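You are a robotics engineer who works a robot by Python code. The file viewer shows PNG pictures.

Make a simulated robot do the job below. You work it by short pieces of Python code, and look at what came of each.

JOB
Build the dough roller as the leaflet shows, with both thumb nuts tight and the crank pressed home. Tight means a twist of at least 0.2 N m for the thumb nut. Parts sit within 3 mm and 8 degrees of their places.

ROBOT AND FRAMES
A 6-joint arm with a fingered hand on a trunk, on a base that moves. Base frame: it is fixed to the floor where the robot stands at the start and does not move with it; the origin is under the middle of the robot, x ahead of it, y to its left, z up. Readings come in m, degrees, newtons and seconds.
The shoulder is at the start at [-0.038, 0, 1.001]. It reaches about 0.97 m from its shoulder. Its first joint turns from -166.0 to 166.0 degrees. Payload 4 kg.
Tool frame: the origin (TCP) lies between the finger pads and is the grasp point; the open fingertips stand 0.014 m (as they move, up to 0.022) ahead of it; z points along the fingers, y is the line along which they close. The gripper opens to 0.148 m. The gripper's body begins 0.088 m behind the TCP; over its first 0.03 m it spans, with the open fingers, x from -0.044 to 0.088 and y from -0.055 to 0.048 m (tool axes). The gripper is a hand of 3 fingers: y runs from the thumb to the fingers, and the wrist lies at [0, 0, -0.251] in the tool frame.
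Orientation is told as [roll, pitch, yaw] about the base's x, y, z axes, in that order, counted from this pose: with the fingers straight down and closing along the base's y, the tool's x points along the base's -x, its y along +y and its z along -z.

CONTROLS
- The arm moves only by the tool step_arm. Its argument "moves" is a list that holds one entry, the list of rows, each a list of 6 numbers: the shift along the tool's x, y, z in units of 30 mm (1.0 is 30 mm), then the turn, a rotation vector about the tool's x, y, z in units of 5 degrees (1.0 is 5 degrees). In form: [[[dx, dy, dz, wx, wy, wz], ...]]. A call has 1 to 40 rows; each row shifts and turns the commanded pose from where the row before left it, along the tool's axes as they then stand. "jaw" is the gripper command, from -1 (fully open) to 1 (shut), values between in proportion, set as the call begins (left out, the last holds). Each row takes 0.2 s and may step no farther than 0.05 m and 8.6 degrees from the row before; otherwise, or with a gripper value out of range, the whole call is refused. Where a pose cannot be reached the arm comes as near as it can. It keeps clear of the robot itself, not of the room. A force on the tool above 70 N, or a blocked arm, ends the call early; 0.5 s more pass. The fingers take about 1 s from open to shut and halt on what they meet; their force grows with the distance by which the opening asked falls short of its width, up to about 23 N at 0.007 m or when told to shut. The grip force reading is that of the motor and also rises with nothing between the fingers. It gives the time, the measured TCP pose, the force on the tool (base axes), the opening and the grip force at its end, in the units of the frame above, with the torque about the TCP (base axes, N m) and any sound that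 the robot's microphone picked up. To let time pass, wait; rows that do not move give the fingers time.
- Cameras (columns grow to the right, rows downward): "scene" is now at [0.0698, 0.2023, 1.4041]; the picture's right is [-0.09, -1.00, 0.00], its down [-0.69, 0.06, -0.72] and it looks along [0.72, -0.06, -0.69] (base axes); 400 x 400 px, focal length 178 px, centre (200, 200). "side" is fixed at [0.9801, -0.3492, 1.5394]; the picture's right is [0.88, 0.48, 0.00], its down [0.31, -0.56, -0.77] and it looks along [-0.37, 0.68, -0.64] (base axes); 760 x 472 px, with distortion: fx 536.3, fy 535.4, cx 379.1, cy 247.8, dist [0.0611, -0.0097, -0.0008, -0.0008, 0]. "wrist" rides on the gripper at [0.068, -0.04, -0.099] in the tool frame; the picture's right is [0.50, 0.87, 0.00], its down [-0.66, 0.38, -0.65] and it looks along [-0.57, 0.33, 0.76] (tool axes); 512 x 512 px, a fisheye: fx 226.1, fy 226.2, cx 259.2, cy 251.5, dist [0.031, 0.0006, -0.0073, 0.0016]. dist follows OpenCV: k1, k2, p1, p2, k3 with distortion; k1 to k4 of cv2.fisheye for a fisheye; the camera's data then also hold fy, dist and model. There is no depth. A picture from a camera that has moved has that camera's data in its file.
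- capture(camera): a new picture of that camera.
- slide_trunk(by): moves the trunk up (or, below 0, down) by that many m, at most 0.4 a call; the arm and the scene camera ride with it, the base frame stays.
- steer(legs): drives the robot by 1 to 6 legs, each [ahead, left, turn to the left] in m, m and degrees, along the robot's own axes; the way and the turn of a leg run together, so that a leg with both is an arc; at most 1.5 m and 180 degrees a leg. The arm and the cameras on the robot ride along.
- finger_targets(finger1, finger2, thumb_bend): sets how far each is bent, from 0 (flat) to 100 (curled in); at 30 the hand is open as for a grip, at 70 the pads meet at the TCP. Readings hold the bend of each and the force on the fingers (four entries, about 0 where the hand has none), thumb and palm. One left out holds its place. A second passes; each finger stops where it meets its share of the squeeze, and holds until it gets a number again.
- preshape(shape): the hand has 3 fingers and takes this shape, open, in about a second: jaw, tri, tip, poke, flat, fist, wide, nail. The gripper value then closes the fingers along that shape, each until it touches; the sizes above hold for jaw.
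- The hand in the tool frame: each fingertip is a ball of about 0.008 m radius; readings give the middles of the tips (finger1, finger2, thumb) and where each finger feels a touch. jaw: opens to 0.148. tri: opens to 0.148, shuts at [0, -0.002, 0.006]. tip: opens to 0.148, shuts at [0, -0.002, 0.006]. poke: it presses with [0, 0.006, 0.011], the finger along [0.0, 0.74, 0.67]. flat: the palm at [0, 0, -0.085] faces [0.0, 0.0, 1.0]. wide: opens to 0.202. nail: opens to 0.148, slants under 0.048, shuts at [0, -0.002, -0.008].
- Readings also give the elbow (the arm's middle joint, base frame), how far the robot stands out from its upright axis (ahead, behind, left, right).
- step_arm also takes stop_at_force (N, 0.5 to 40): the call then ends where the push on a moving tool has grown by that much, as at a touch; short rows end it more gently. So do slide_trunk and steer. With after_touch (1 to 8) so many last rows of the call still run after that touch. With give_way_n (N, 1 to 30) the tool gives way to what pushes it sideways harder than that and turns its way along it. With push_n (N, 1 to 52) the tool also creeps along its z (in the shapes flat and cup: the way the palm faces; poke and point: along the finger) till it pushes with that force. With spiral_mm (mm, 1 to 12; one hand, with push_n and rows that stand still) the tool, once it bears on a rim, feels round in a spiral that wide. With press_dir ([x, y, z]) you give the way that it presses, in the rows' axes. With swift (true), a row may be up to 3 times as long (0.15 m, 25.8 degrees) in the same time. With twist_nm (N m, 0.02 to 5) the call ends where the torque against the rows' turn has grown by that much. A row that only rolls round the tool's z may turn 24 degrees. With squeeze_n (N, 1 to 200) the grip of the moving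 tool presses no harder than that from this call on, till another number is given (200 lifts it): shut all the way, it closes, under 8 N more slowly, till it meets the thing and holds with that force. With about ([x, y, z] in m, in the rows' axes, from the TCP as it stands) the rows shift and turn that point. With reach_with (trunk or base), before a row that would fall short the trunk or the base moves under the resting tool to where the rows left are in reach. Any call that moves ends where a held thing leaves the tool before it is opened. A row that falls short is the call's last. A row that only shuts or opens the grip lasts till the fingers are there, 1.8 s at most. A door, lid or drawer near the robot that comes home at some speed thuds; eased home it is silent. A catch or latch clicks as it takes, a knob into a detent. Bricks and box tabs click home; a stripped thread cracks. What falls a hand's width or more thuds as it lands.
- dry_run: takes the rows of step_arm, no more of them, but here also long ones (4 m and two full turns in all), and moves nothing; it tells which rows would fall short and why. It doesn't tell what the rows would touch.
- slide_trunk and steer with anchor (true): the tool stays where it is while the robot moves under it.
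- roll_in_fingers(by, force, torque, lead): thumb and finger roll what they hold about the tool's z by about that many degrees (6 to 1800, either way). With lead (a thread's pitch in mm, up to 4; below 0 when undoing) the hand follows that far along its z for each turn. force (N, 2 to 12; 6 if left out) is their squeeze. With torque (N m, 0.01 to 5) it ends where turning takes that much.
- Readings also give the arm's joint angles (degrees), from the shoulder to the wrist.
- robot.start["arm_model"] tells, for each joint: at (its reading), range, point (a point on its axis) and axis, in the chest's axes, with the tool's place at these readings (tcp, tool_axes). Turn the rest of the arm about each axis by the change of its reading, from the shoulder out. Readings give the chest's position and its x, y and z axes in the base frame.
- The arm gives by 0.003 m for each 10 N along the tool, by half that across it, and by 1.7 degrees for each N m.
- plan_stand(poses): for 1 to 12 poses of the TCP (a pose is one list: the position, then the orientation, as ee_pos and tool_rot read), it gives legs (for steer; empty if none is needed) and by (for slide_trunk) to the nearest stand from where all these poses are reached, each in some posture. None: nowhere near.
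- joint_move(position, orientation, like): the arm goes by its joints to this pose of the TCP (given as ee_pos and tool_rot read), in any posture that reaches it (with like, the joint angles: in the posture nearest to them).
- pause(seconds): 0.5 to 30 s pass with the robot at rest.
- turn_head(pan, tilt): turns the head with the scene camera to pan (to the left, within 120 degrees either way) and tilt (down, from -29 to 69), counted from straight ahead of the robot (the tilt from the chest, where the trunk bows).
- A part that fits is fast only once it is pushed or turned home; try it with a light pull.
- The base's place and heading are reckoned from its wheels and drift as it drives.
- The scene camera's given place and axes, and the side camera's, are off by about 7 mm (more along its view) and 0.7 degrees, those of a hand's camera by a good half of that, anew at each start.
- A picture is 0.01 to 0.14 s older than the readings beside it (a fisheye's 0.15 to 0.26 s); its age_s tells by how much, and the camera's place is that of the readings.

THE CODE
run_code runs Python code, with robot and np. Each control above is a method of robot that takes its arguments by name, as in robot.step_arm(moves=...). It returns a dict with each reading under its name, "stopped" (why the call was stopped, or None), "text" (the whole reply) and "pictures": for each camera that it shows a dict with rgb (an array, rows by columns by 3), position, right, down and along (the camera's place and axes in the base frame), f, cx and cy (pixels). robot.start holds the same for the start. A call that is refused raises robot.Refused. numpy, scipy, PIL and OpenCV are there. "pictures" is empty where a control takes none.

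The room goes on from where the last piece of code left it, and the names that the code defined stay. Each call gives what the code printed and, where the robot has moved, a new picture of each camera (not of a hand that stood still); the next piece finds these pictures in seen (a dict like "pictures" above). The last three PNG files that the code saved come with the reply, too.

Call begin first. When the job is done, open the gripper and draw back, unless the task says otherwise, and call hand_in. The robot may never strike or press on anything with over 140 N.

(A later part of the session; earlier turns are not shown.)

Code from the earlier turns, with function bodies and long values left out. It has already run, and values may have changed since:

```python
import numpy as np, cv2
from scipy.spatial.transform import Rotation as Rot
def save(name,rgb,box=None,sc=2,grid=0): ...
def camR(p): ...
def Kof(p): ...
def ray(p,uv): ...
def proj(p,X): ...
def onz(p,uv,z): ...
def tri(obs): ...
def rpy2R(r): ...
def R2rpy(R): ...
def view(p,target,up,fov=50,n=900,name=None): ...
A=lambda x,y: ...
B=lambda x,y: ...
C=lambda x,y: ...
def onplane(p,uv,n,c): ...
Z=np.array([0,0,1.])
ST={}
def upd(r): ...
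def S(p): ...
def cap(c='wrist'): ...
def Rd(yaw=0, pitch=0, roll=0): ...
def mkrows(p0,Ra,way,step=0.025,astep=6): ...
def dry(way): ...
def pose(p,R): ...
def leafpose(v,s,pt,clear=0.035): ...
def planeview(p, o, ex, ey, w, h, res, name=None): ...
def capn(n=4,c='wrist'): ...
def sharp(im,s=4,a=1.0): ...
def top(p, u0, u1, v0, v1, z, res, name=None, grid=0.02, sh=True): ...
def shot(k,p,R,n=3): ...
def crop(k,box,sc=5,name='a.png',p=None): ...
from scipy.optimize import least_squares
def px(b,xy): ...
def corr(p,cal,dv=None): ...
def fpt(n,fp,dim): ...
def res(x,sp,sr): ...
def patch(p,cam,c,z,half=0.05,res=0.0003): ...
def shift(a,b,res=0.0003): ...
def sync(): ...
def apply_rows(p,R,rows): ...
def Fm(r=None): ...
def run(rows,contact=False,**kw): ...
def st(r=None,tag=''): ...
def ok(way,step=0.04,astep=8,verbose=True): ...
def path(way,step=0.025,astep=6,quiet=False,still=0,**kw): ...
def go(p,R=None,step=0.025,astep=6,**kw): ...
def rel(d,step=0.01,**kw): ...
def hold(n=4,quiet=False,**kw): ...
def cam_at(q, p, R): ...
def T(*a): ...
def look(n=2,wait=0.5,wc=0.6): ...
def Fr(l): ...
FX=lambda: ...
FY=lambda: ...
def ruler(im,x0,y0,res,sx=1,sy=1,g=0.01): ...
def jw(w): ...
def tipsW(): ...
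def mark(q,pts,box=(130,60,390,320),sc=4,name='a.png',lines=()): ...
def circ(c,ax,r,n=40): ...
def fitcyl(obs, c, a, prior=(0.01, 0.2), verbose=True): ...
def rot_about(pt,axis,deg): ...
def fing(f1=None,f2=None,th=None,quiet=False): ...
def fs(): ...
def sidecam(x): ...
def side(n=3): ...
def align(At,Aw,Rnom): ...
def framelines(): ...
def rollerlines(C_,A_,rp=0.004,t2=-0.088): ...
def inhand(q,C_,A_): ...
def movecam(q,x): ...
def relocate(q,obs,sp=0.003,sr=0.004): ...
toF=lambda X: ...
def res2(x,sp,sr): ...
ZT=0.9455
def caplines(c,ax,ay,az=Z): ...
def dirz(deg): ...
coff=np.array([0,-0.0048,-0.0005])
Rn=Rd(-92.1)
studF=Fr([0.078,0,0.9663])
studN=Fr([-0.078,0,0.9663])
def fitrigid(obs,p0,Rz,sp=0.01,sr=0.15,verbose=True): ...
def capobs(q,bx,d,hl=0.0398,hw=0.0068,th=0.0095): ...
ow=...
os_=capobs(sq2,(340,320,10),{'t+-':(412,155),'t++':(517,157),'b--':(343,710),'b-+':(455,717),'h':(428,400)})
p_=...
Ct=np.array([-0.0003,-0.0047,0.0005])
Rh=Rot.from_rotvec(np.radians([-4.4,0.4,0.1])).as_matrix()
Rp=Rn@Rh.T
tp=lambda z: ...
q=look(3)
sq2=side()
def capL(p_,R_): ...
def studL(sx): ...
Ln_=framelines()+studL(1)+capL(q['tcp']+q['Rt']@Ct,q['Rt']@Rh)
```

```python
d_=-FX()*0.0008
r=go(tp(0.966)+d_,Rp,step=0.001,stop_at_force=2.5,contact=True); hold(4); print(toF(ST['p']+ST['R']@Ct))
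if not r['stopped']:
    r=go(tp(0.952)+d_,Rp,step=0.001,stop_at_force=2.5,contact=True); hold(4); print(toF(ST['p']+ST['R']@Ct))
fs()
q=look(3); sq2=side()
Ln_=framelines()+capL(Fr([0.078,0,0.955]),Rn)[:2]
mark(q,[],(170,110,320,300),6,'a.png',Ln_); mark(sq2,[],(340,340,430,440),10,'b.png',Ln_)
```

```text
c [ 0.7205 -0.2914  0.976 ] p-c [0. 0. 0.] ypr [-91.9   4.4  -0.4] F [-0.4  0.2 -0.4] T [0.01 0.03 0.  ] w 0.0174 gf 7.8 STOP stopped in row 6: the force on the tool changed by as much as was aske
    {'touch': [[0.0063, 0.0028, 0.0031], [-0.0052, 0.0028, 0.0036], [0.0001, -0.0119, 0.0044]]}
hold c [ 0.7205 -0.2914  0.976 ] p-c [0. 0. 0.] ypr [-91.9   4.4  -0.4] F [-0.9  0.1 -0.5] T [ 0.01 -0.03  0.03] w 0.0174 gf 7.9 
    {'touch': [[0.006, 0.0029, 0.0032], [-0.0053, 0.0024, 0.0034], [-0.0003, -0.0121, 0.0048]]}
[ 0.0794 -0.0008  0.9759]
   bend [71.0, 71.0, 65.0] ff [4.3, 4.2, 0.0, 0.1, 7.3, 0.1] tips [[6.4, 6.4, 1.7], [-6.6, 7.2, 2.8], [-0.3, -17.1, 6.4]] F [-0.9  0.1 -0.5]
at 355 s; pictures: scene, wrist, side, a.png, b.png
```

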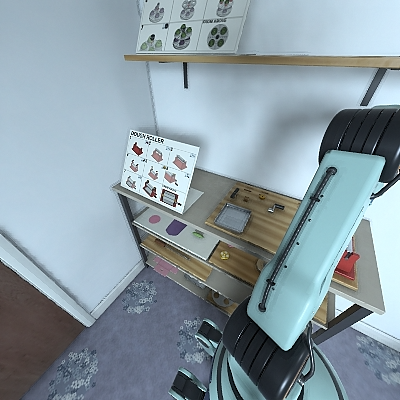

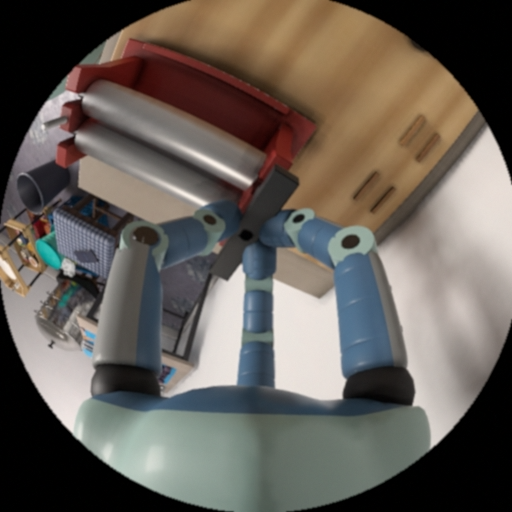

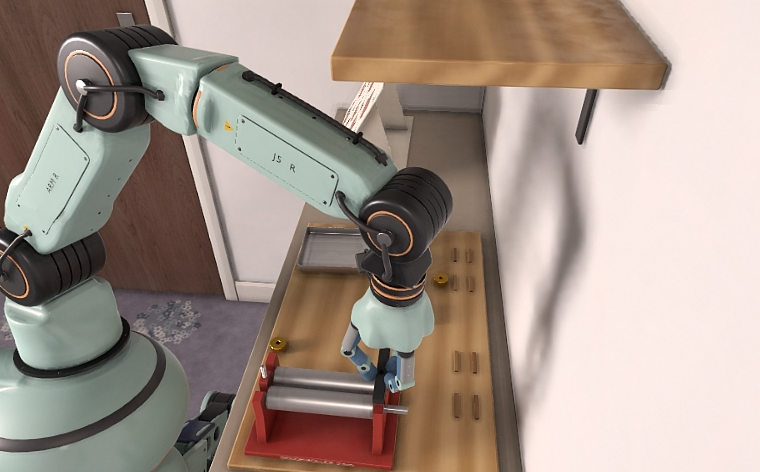

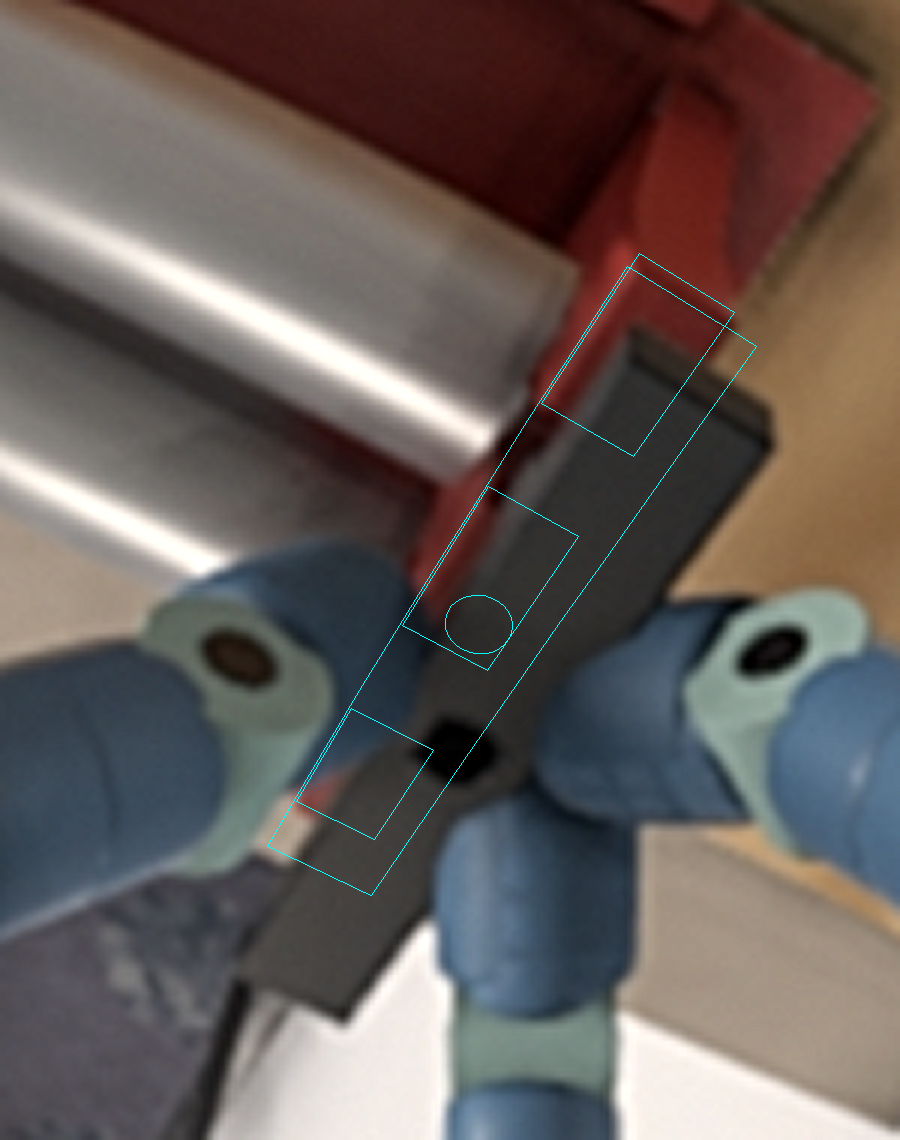

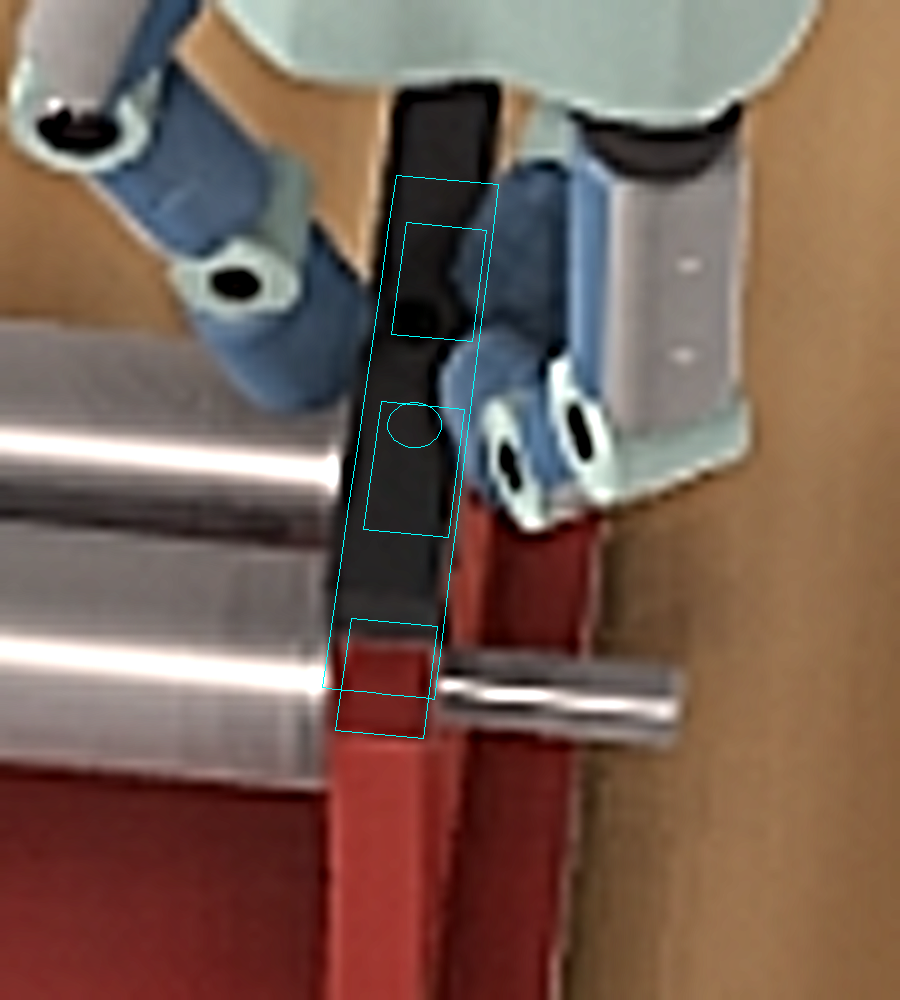

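```python
def sink(zt,Ct,step=0.003,fz=2.0,lat=0.7,maxn=12,stop=3.5,gain=0.0006):
    for i in range(maxn):
        r=rel([0,0,-step],step=0.001,stop_at_force=stop,contact=True,quiet=True); r=hold(5,quiet=True)
        F=Fm(); P=ST['p']+ST['R']@Ct; print('   part',toF(P),'F',np.round(F,1),'ff',r['finger forces'])
        if F[2]>fz or P[2]<zt: break
        if np.hypot(*F[:2])>lat:
            d=F[:2]/np.hypot(*F[:2])*0.001; rel([d[0],d[1],0],contact=True,quiet=True)
rel(-FX()*0.001,contact=True)
sink(0.953,Ct)
q=look(3); sq2=side()
mark(q,[],(170,110,320,300),6,'a.png',Ln_); mark(sq2,[],(340,340,430,440),10,'b.png',Ln_)
```

```text
c [ 0.7195 -0.2913  0.976 ] p-c [-0.  -1.4  1.1] ypr [-91.9   4.3  -0.4] F [-0.6  0.1 -0.1] T [-0.04  0.01  0.02] w 0.0174 gf 7.3 
    {'touch': [[0.0058, 0.0031, 0.0028], [-0.0046, 0.0032, 0.003], [-0.0004, -0.0116, 0.0055]]}
   part [ 0.0775 -0.0018  0.9745] F [ 0.3 -0.5  0.2] ff [4.4, 4.4, 0.0, 0.0, 7.0, 0.0]
   part [ 0.0777 -0.0014  0.971 ] F [ 0.4 -1.2 -0.1] ff [4.5, 4.7, 0.0, 0.0, 7.0, 0.0]
   part [ 0.078  -0.0015  0.9675] F [ 0.   0.1 -0.1] ff [4.6, 4.5, 0.0, 0.0, 7.0, 0.0]
   part [ 0.0781 -0.0014  0.9647] F [-0.1  0.  -0.5] ff [4.5, 4.5, 0.1, 0.1, 6.9, 0.0]
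   part [ 0.0783 -0.0017  0.9624] F [-0.3 -0.1 -0.4] ff [4.4, 4.5, 0.0, 0.1, 7.0, 0.0]
   part [ 0.078  -0.0018  0.9565] F [ 0.  -0.3 -0.1] ff [4.5, 4.5, 0.0, 0.0, 7.0, 0.1]
 c [ 0.7197 -0.2931  0.9576] p-c [0. 0. 0.] ypr [-91.9   4.5  -0.4] F [ 0.2 -0.2  0.2] T [-0.02  0.04  0.01] w 0.018 gf 8.0 STOP stopped in row 3: the force on the tool changed by as much as was aske
    {'touch': [[0.0047, 0.0025, 0.0025], [-0.0055, 0.0029, 0.0041], [-0.0007, -0.012, 0.0051]]}
   part [ 0.0786 -0.0026  0.9575] F [-0.  -0.   0.4] ff [4.7, 5.5, 0.0, 0.1, 7.4, 0.0]
 c [ 0.7197 -0.2931  0.9575] p-c [0. 0. 0.] ypr [-91.9   4.5  -0.4] F [0.3 0.4 0.5] T [ 0.03  0.02 -0.01] w 0.018 gf 7.9 STOP stopped in row 3: the force on the tool changed by as much as was aske
    {'touch': [[0.0053, 0.003, 0.003], [-0.0055, 0.0017, 0.004], [-0.0006, -0.0121, 0.0053]]}
   part [ 0.0786 -0.0026  0.9574] F [-0.2  0.3  0.7] ff [4.9, 5.7, 0.0, 0.0, 7.3, 0.1]
 c [ 0.7197 -0.2931  0.9575] p-c [0. 0. 0.] ypr [-91.9   4.5  -0.4] F [ 0.4 -0.9  1. ] T [-0.01 -0.03  0.01] w 0.018 gf 8.0 STOP stopped in row 3: the force on the tool changed by as much as was aske
    {'touch': [[0.0049, 0.0024, 0.0032], [-0.0054, 0.0026, 0.0042], [-0.0003, -0.0122, 0.0053]]}
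   part [ 0.0786 -0.0026  0.9574] F [-0.1  0.1  0.7] ff [4.8, 5.7, 0.1, 0.0, 7.3, 0.0]
 c [ 0.7198 -0.2928  0.9572] p-c [0. 0. 0.] ypr [-91.9   4.5  -0.4] F [0.4 0.  1.7] T [ 0.02 -0.02  0.  ] w 0.0178 gf 8.0 STOP stopped in row 3: the force on the tool changed by as much as was aske
    {'touch': [[0.0054, 0.0035, 0.0044], [-0.0052, 0.0029, 0.003], [-0.0006, -0.0126, 0.0047]]}
   part [ 0.0787 -0.0023  0.9571] F [ 0.3 -0.3  1.2] ff [6.0, 4.9, 0.0, 0.0, 7.2, 0.0]
 c [ 0.7197 -0.2928  0.9572] p-c [0. 0. 0.] ypr [-91.9   4.5  -0.4] F [ 0.8 -0.2  2.5] T [-0.    0.04  0.02] w 0.0178 gf 8.4 STOP stopped in row 3: the force on the tool changed by as much as was aske
    {'touch': [[0.0056, 0.0034, 0.0043], [-0.0051, 0.0035, 0.0033], [0.0002, -0.0121, 0.0052]]}
   part [ 0.0786 -0.0024  0.9571] F [ 0.5 -0.1  0.8] ff [5.9, 4.8, 0.0, 0.0, 6.9, 0.0]
 c [ 0.7196 -0.2932  0.9572] p-c [0. 0. 0.] ypr [-91.9   4.5  -0.4] F [0.6 0.5 1.6] T [-0.01  0.02 -0.01] w 0.0178 gf 8.8 STOP stopped in row 3: the force on the tool changed by as much as was aske
    {'touch': [[0.0059, 0.0027, 0.0041], [-0.0051, 0.0033, 0.0032], [-0.0003, -0.0118, 0.005]]}
   part [ 0.0785 -0.0028  0.9571] F [ 0.2 -0.   1. ] ff [6.0, 5.1, 0.0, 0.0, 7.2, 0.1]
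at 381 s; pictures: scene, wrist, side, a.png, b.png
```

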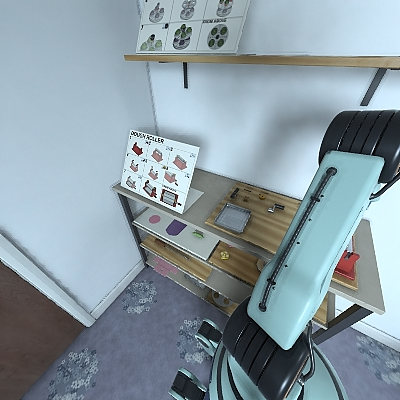

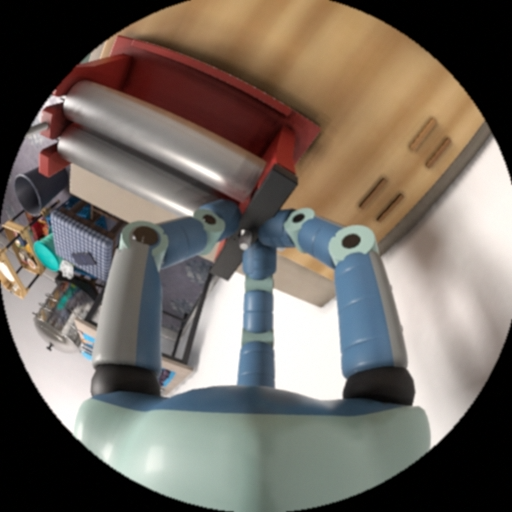

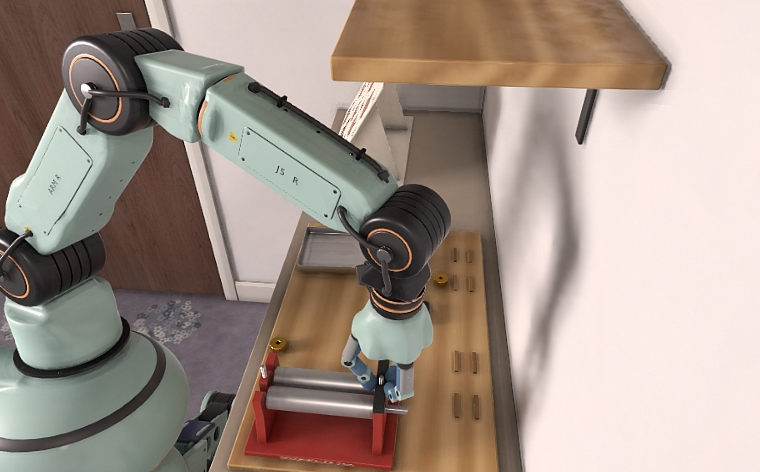

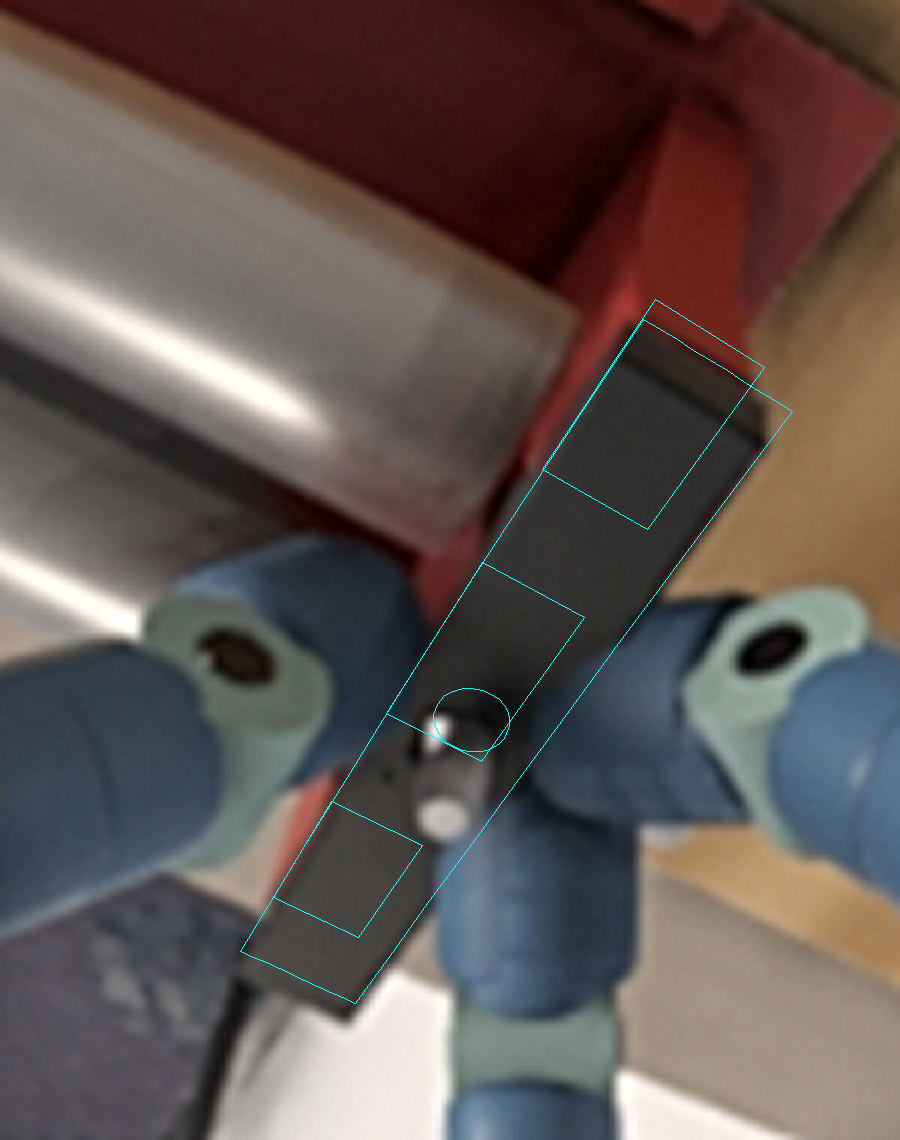

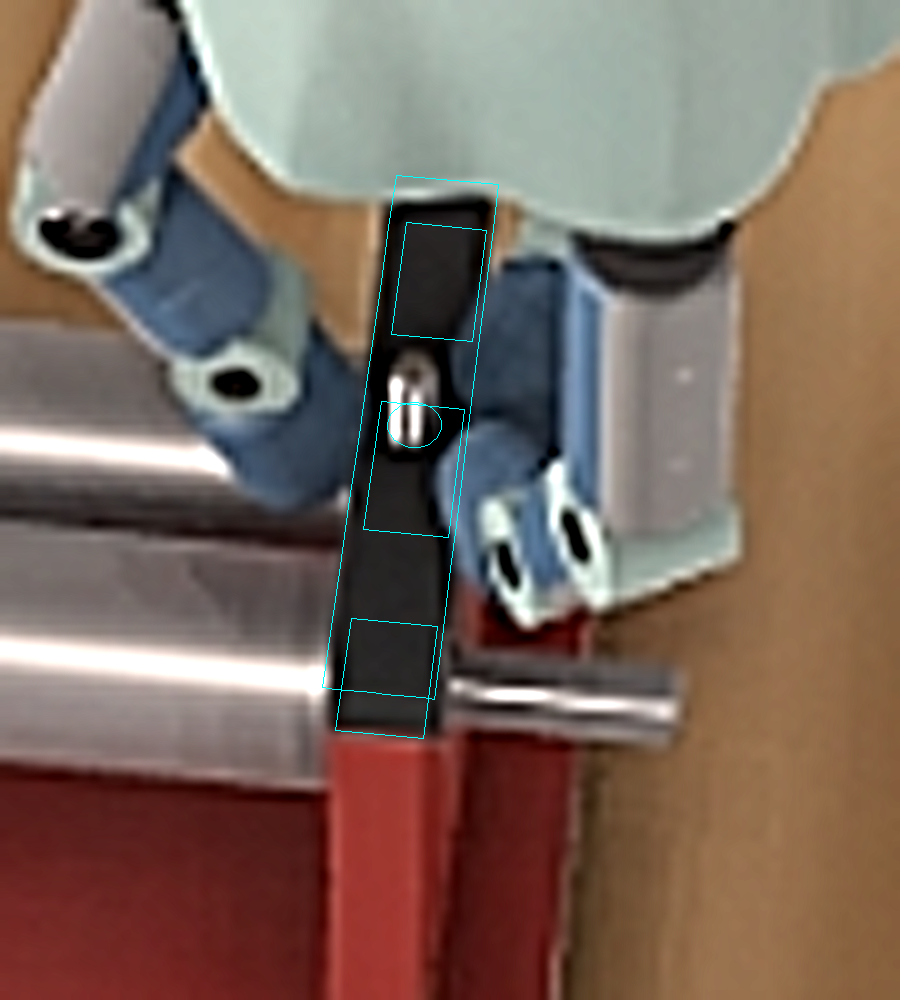

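```python
hold(7,jaw=jw(0.040),quiet=True); fs()
rel([0,0,0.045],step=0.008,stop_at_force=4)
q=look(3); sq2=side()
mark(sq2,[],(340,340,430,440),10,'b.png',Ln_)
Rg=Rd(-181.1); pg=np.array([0.7495,0.1315,0.8835])-Rg@coff
path([([0.73,-0.1,1.0],Rd(-130)),([0.745,0.11,0.96],Rg),(pg+[0,0,0.03],Rg)],jaw=jw(0.046)); hold(3,quiet=True)
q=look(); c2=np.array([0.7492,0.1322,0.8805])
mark(q,list(tipsW()),(160,100,360,320),5,lines=caplines(c2,dirz(-1.1),dirz(88.9)))
```

```text
bend [59.0, 60.0, 59.0] ff [0.0, 0.0, 0.1, 0.0, 0.0, 0.0] tips [[25.1, 13.6, 5.7], [-23.9, 14.6, 5.9], [-0.5, -27.7, 6.1]] F [-0.  -0.2  0.3]
 c [ 0.7184 -0.2924  1.0019] p-c [-1.1  0.9 -0.4] ypr [-91.9   4.5  -0.4] F [-0.7 -0.1  0.3] T [-0.01  0.   -0.01] w 0.0402 gf 0.1 
 c [0.7498 0.1267 0.9135] p-c [ 0.7 -0.1  0.9] ypr [178.9   0.   -0.2] F [-0.4 -0.2  0.3] T [ 0.01 -0.02  0.  ] w 0.0465 gf 0.1
at 392 s; pictures: scene, wrist, side, b.png, a.png
```

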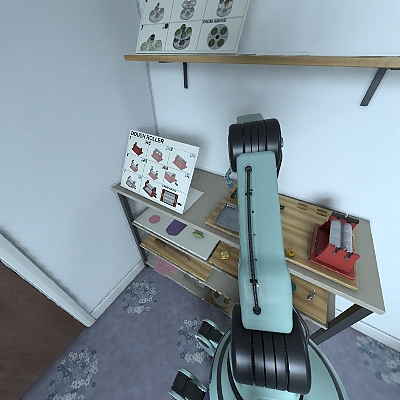

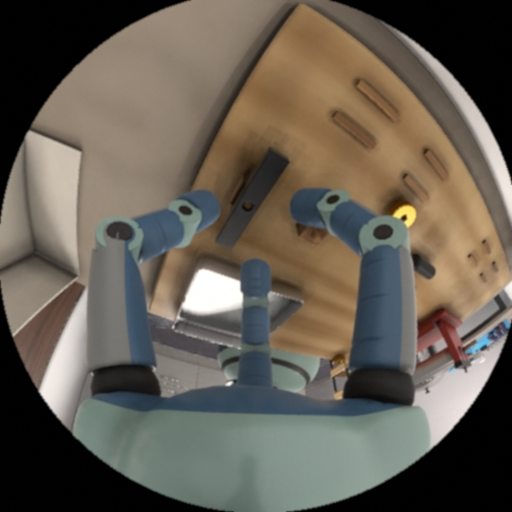

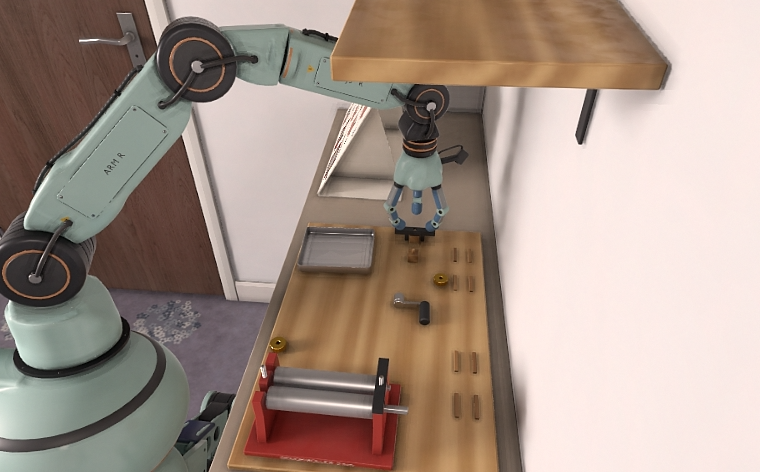

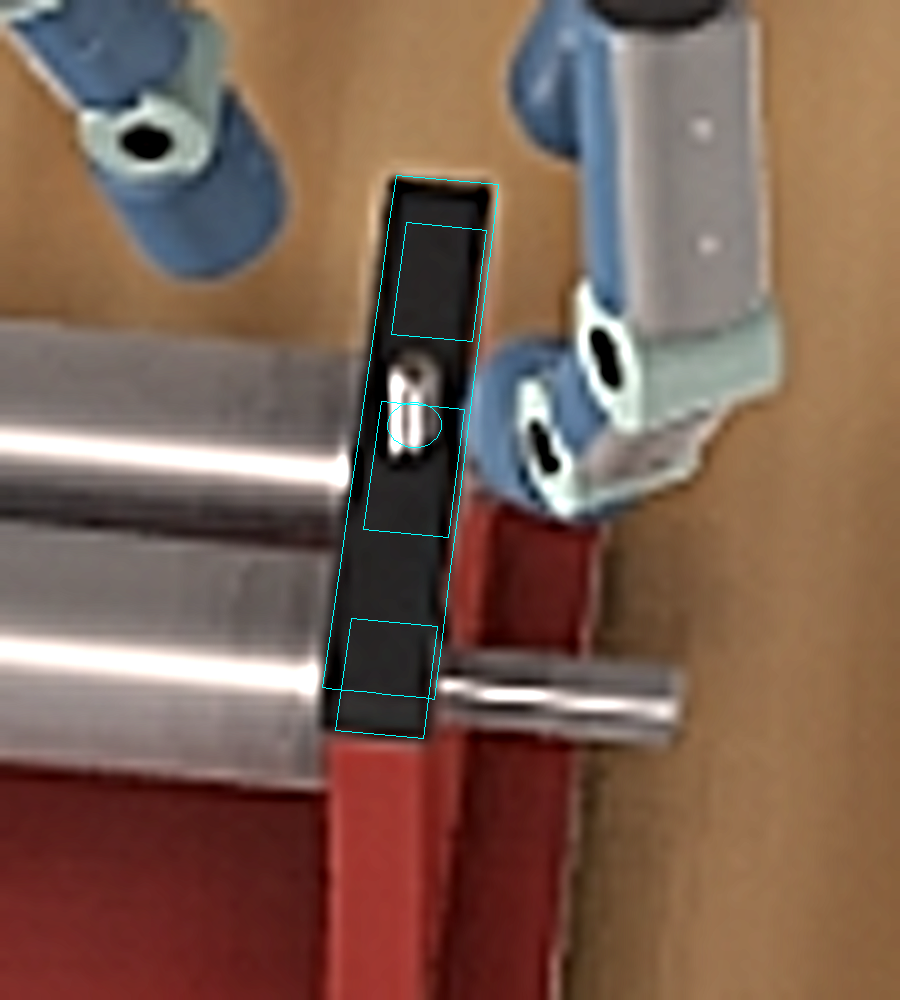

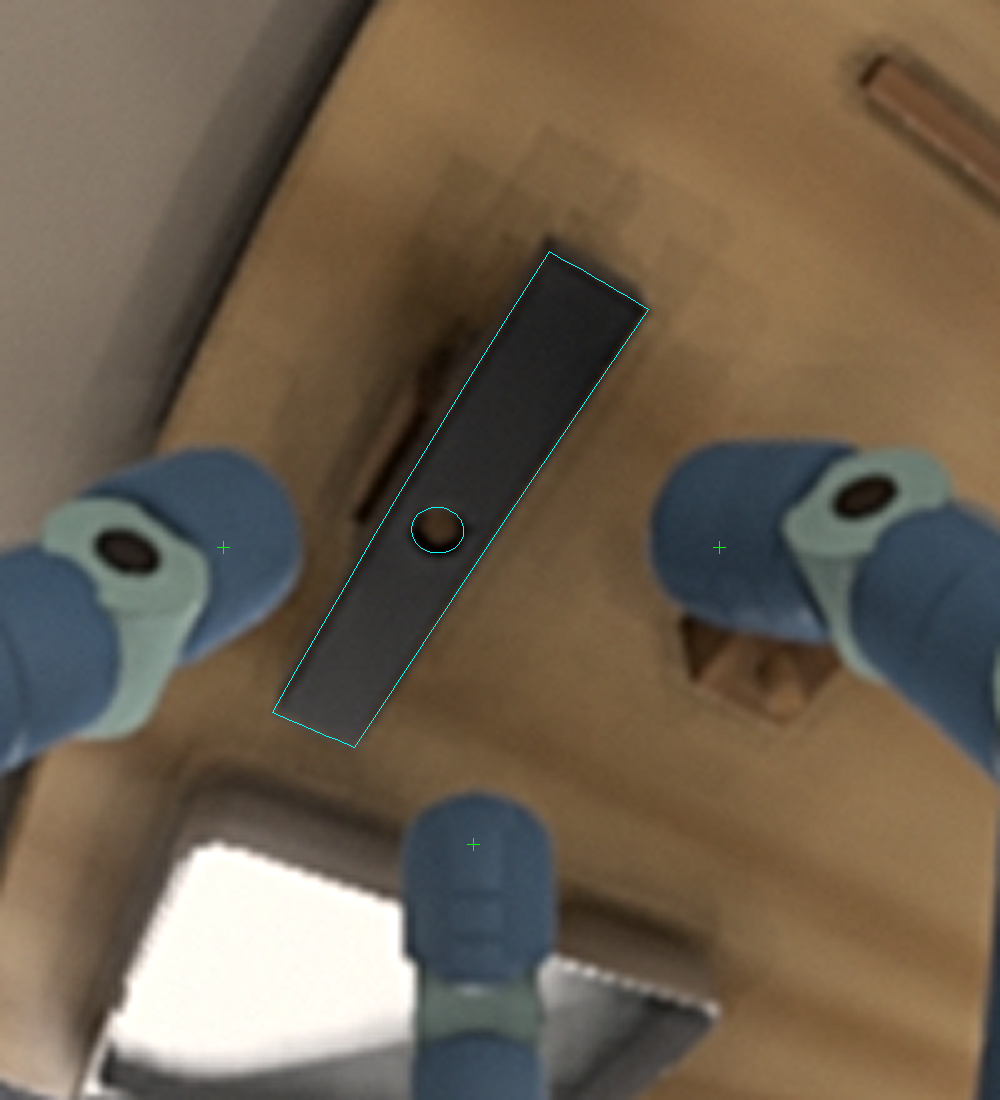

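```python
pg=np.array([0.7492,0.1322,0.8833])-Rg@coff
go(pg,Rg,step=0.004,stop_at_force=3)
for w_ in [0.034,0.027,0.022,0.018,0.013]:
    r=hold(6,jaw=jw(w_),squeeze_n=8,quiet=True); fs()
print(r.get('touch'))
rel([0,0,0.004],step=0.001,contact=True); hold(3,quiet=True); fs()
rel([0,0,0.024],step=0.003,contact=True); hold(3,quiet=True); fs()
q=look()
mark(q,[],(160,100,360,320),5,lines=caplines(c2+[0,0,0.028],dirz(-1.1),dirz(88.9)))
```

```text
c [0.7489 0.1277 0.883 ] p-c [-0.5  0.9  0.7] ypr [178.9   0.   -0.1] F [-0.3  0.3 -1.2] T [0.03 0.01 0.02] w 0.0465 gf 0.0 
   bend [61.0, 61.0, 61.0] ff [0.1, 0.0, 0.0, 0.1, 0.0, 0.0] tips [[21.9, 12.9, 6.8], [-20.6, 12.3, 5.5], [-0.4, -23.7, 5.9]] F [-0.1  0.1  0. ]
   bend [62.0, 62.0, 63.0] ff [0.0, 0.1, 0.1, 0.0, 0.0, 0.0] tips [[19.5, 10.8, 5.8], [-19.2, 10.7, 6.4], [-0.1, -22.2, 6.2]] F [ 0.1 -1.3  0.3]
   bend [64.0, 64.0, 64.0] ff [0.5, 0.5, 0.1, 0.0, 0.0, 0.1] tips [[16.9, 9.6, 5.6], [-16.4, 9.7, 6.3], [-0.2, -18.7, 5.7]] F [-0.2 -0.4  0.1]
   bend [67.0, 66.0, 65.0] ff [2.0, 2.2, 0.1, 0.0, 2.7, 0.1] tips [[12.7, 8.8, 5.9], [-12.6, 9.1, 5.4], [-0.1, -18.0, 5.8]] F [-0.  -0.9  0.2]
   bend [68.0, 67.0, 64.0] ff [5.5, 5.3, 0.0, 0.0, 8.5, 0.0] tips [[10.1, 7.9, 3.5], [-12.3, 7.8, 4.3], [0.1, -17.1, 4.9]] F [-0.2 -1.4  0. ]
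[[0.0112, 0.0022, 0.0056], [-0.0116, 0.0031, 0.0042], [-0.0003, -0.0119, 0.005]]
 c [0.7484 0.1287 0.8878] p-c [ 0.6 -1.9 -0.2] ypr [178.9   0.   -0.1] F [-0.6 -0.3 -0.5] T [-0.01  0.04  0.  ] w 0.0184 gf 8.0 
    {'touch': [[0.0112, 0.0016, 0.0045], [-0.0117, 0.0017, 0.0054], [0.0005, -0.012, 0.0054]]}
   bend [68.0, 67.0, 64.0] ff [5.1, 5.1, 0.0, 0.0, 9.4, 0.1] tips [[11.2, 6.5, 5.5], [-11.9, 7.5, 5.2], [0.1, -16.9, 5.7]] F [-0.6 -0.5 -0.6]
 c [0.7484 0.1287 0.9118] p-c [ 0.8 -1.1 -0.1] ypr [178.9   0.   -0.1] F [-0.2  0.5  0.6] T [ 0.    0.03 -0.02] w 0.0184 gf 7.8 
    {'touch': [[0.0104, 0.0016, 0.0055], [-0.0119, 0.002, 0.0043], [0.0001, -0.0117, 0.0053]]}
   bend [68.0, 67.0, 64.0] ff [4.9, 4.9, 0.0, 0.0, 9.9, 0.1] tips [[11.2, 6.5, 5.5], [-11.9, 7.5, 5.2], [0.1, -16.9, 5.7]] F [-0.1 -0.2 -0.2]
at 408 s; pictures: scene, wrist, side, a.png
```

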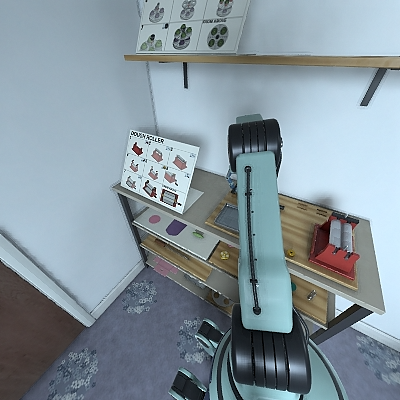

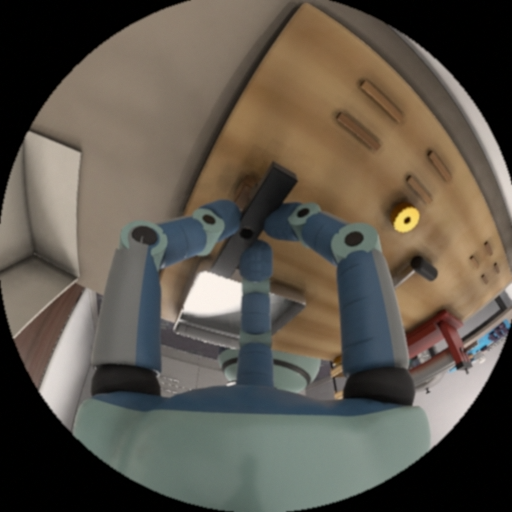

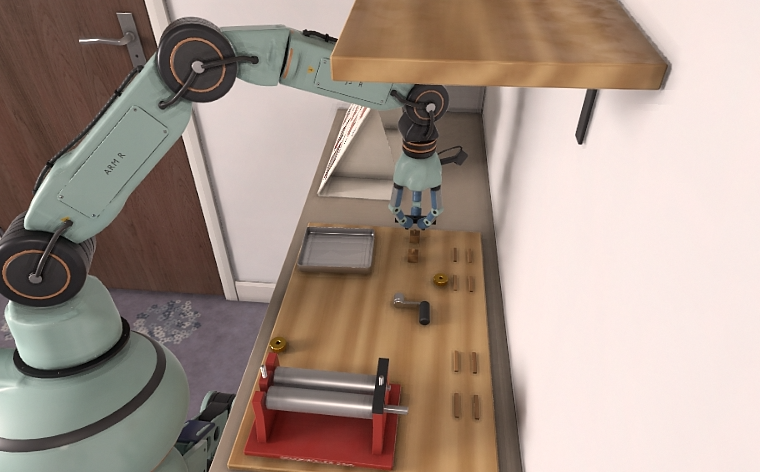

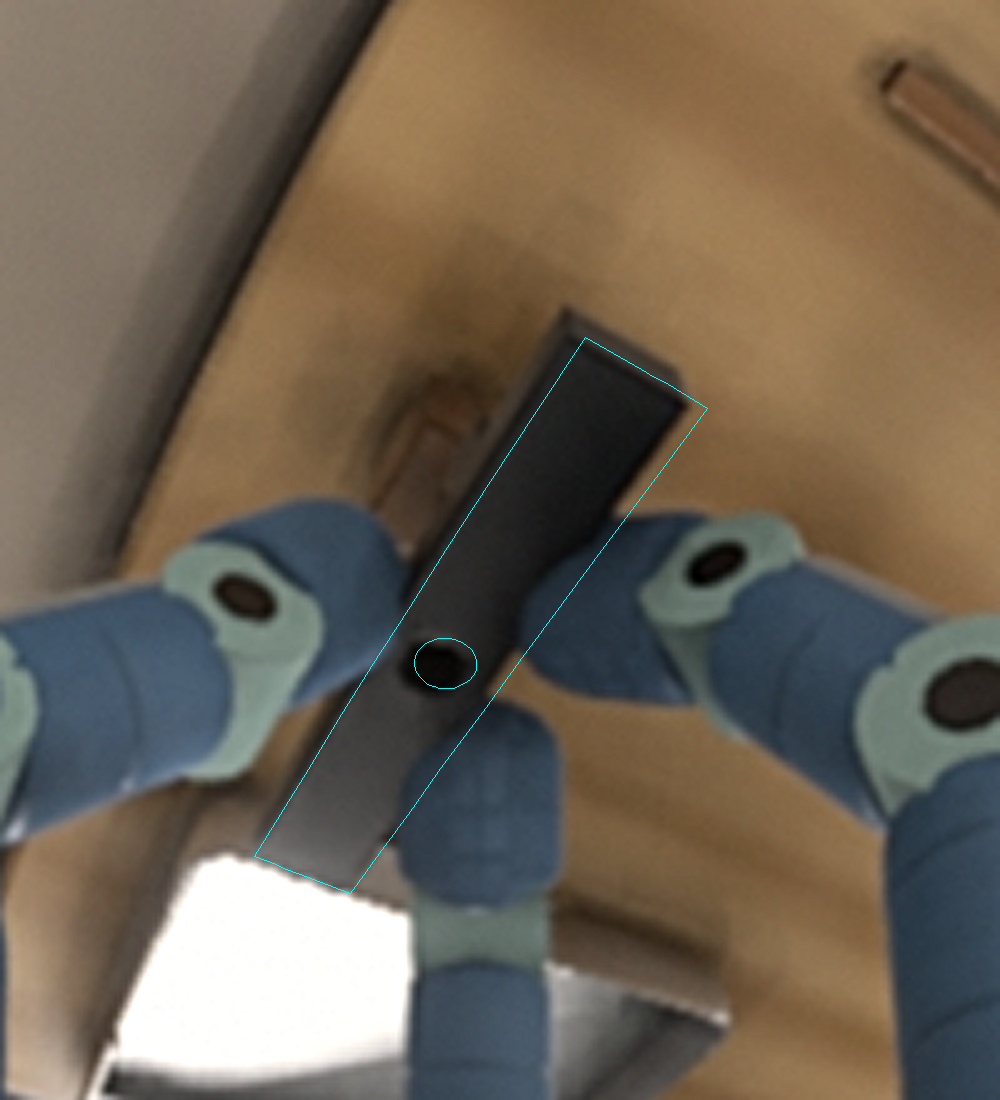

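```python
Rn=Rd(-272.1)
path([(ST['cp']+[0,0,0.04],None),([0.66,-0.08,1.0],Rd(-200)),([0.58,-0.26,1.005],Rd(-250)),(studN-Rn@coff+[0,0,0.035],Rn)],step=0.02,astep=5); fs()
q=look(3); sq2=side()
crop(None,(190,150,320,300),8,'a.png',q); crop(None,(215,310,305,410),10,'b.png',sq2);
```

```text
c [ 0.554  -0.284   1.0008] p-c [ 0.3  0.8 -0. ] ypr [87.7  0.1 -0.4] F [-0.4  0.2 -1. ] T [0.01 0.03 0.04] w 0.0184 gf 8.0 
    {'touch': [[0.0114, 0.0017, 0.0054], [-0.0113, 0.0013, 0.0052], [0.0007, -0.0118, 0.0052]]}
   bend [68.0, 68.0, 64.0] ff [4.9, 5.1, 0.1, 0.1, 9.8, 0.0] tips [[11.2, 6.5, 5.5], [-11.9, 7.5, 5.2], [0.1, -16.9, 5.7]] F [-0.4  0.2 -1. ]
at 414 s; pictures: scene, wrist, side, a.png, b.png
```

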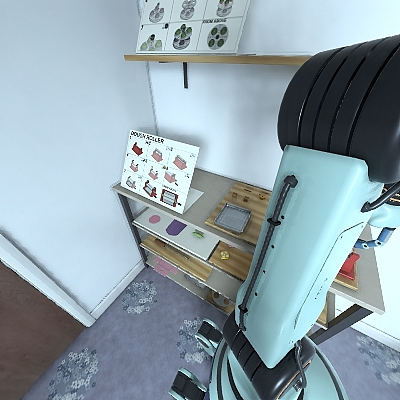

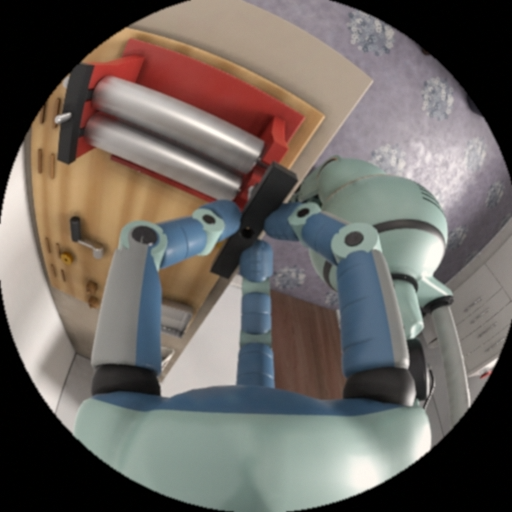

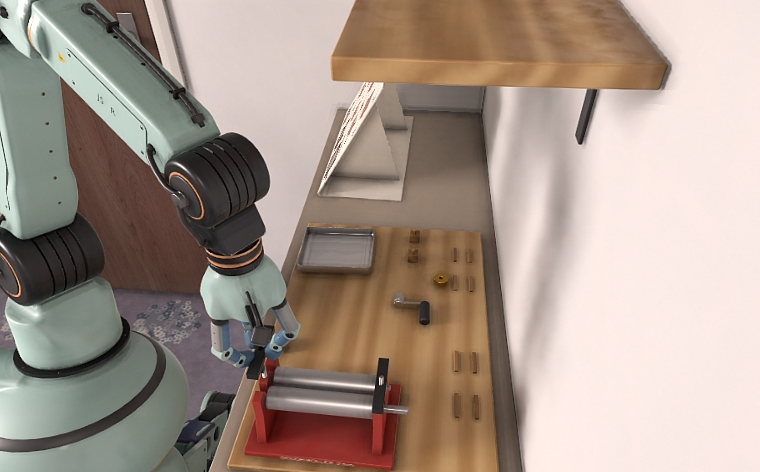

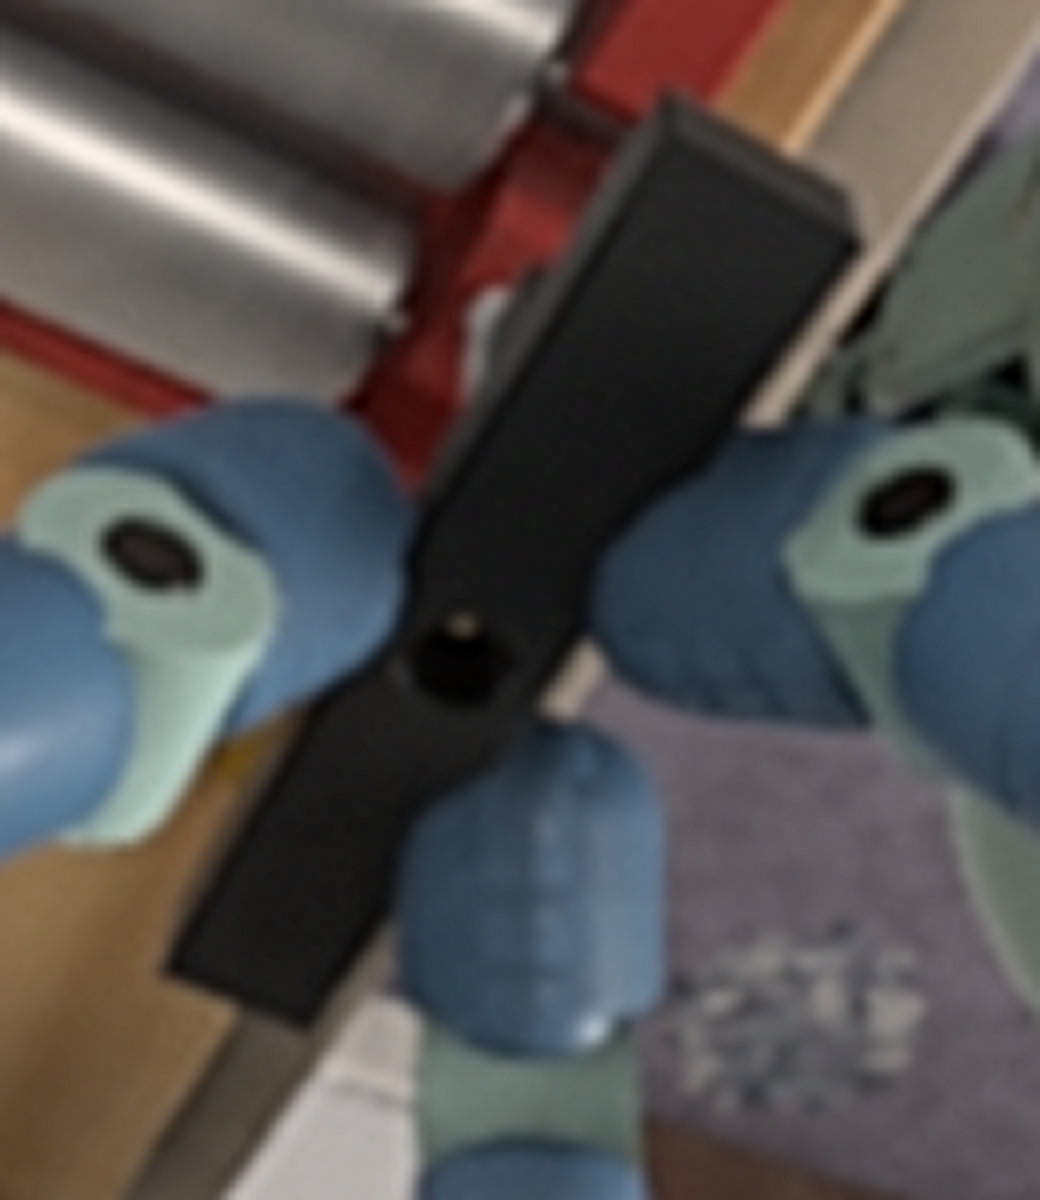

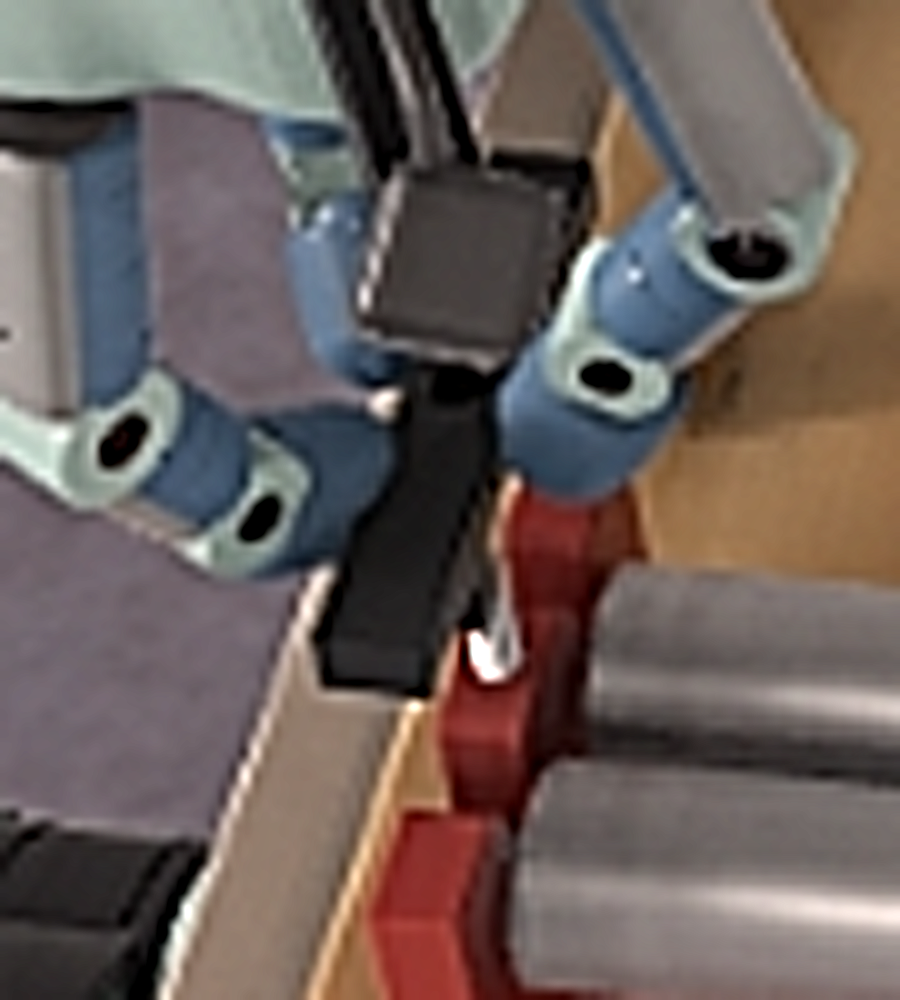

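```python
ow=capobs(q,(190,150,8),{'t+-':(672,135),'t++':(860,247),'b+-':(670,88),'b++':(846,192),'t--':(165,968),'t-+':(303,1035),'h':(460,660)})
os_=capobs(sq2,(215,310,10),{'t++':(313,638),'t+-':(422,650),'b++':(325,688),'b+-':(432,697),'h':(457,383)})
for o in(ow,ow+os_):
    p_,R_=fitrigid(o,q['tcp']+q['Rt']@coff,q['Rt']); print('in hand',q['Rt'].T@(p_-q['tcp']),np.degrees(Rot.from_matrix(q['Rt'].T@R_).as_rotvec()))
print(toF(p_))
Ct=q['Rt'].T@(p_-q['tcp']); Rh=q['Rt'].T@R_
Rp=Rn@Rh.T
tp=lambda z:Fr([-0.078,0,z])-Rp@Ct
go(tp(0.995),Rp,astep=1.5,quiet=True); go(tp(0.980),Rp,step=0.003,stop_at_force=2.5)
q=look(3); sq2=side()
Ln_=framelines()+studL(-1)+capL(q['tcp']+q['Rt']@Ct,q['Rt']@Rh)
print(toF(q['tcp']+q['Rt']@Ct))
mark(q,[],(170,110,320,300),6,'a.png',Ln_); mark(sq2,[],(215,320,305,420),10,'b.png',Ln_)
```

```text
p [ 0.5592 -0.2832  0.9976] rot [1.  3.2 0.5] sd [0.2 0.2 0.6] [0.6 1.  0.2] 
res [[-0.0, -0.2], [0.3, -0.2], [-0.1, 0.3], [0.1, 0.3], [-0.5, 0.2], [0.7, -0.3], [-0.4, -0.2]]
in hand [-0.0006 -0.0049  0.0036] [-3.1864 -0.9154 -0.506 ]
p [ 0.5597 -0.2839  0.9996] rot [-0.9  2.6  1. ] sd [0.1 0.2 0.4] [0.4 0.9 0.2] 
res [[-0.6, 0.2], [0.5, 0.3], [-0.5, -0.2], [0.4, 0.0], [-0.6, 0.3], [0.8, -0.4], [-0.9, 0.6], [-0.3, 0.4], [-0.1, 0.3], [-0.7, 0.3], [-0.4, 0.5], [-0.1, 1.1]]
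in hand [ 0.0001 -0.0055  0.0016] [-2.5785  0.9706 -0.9864]
[-0.0768  0.0011  0.9996]
 c [ 0.553  -0.285   0.9819] p-c [-0.1 -1.2  1.7] ypr [87.  -2.8  0.9] F [0.1 0.4 0.3] T [-0.02 -0.   -0.01] w 0.0184 gf 8.2 
    {'touch': [[0.0109, 0.0026, 0.0042], [-0.0121, 0.0018, 0.0048], [-0.0002, -0.0115, 0.0049]]}
[-0.0777 -0.0005  0.9812]
at 417 s; pictures: scene, wrist, side, a.png, b.png
```

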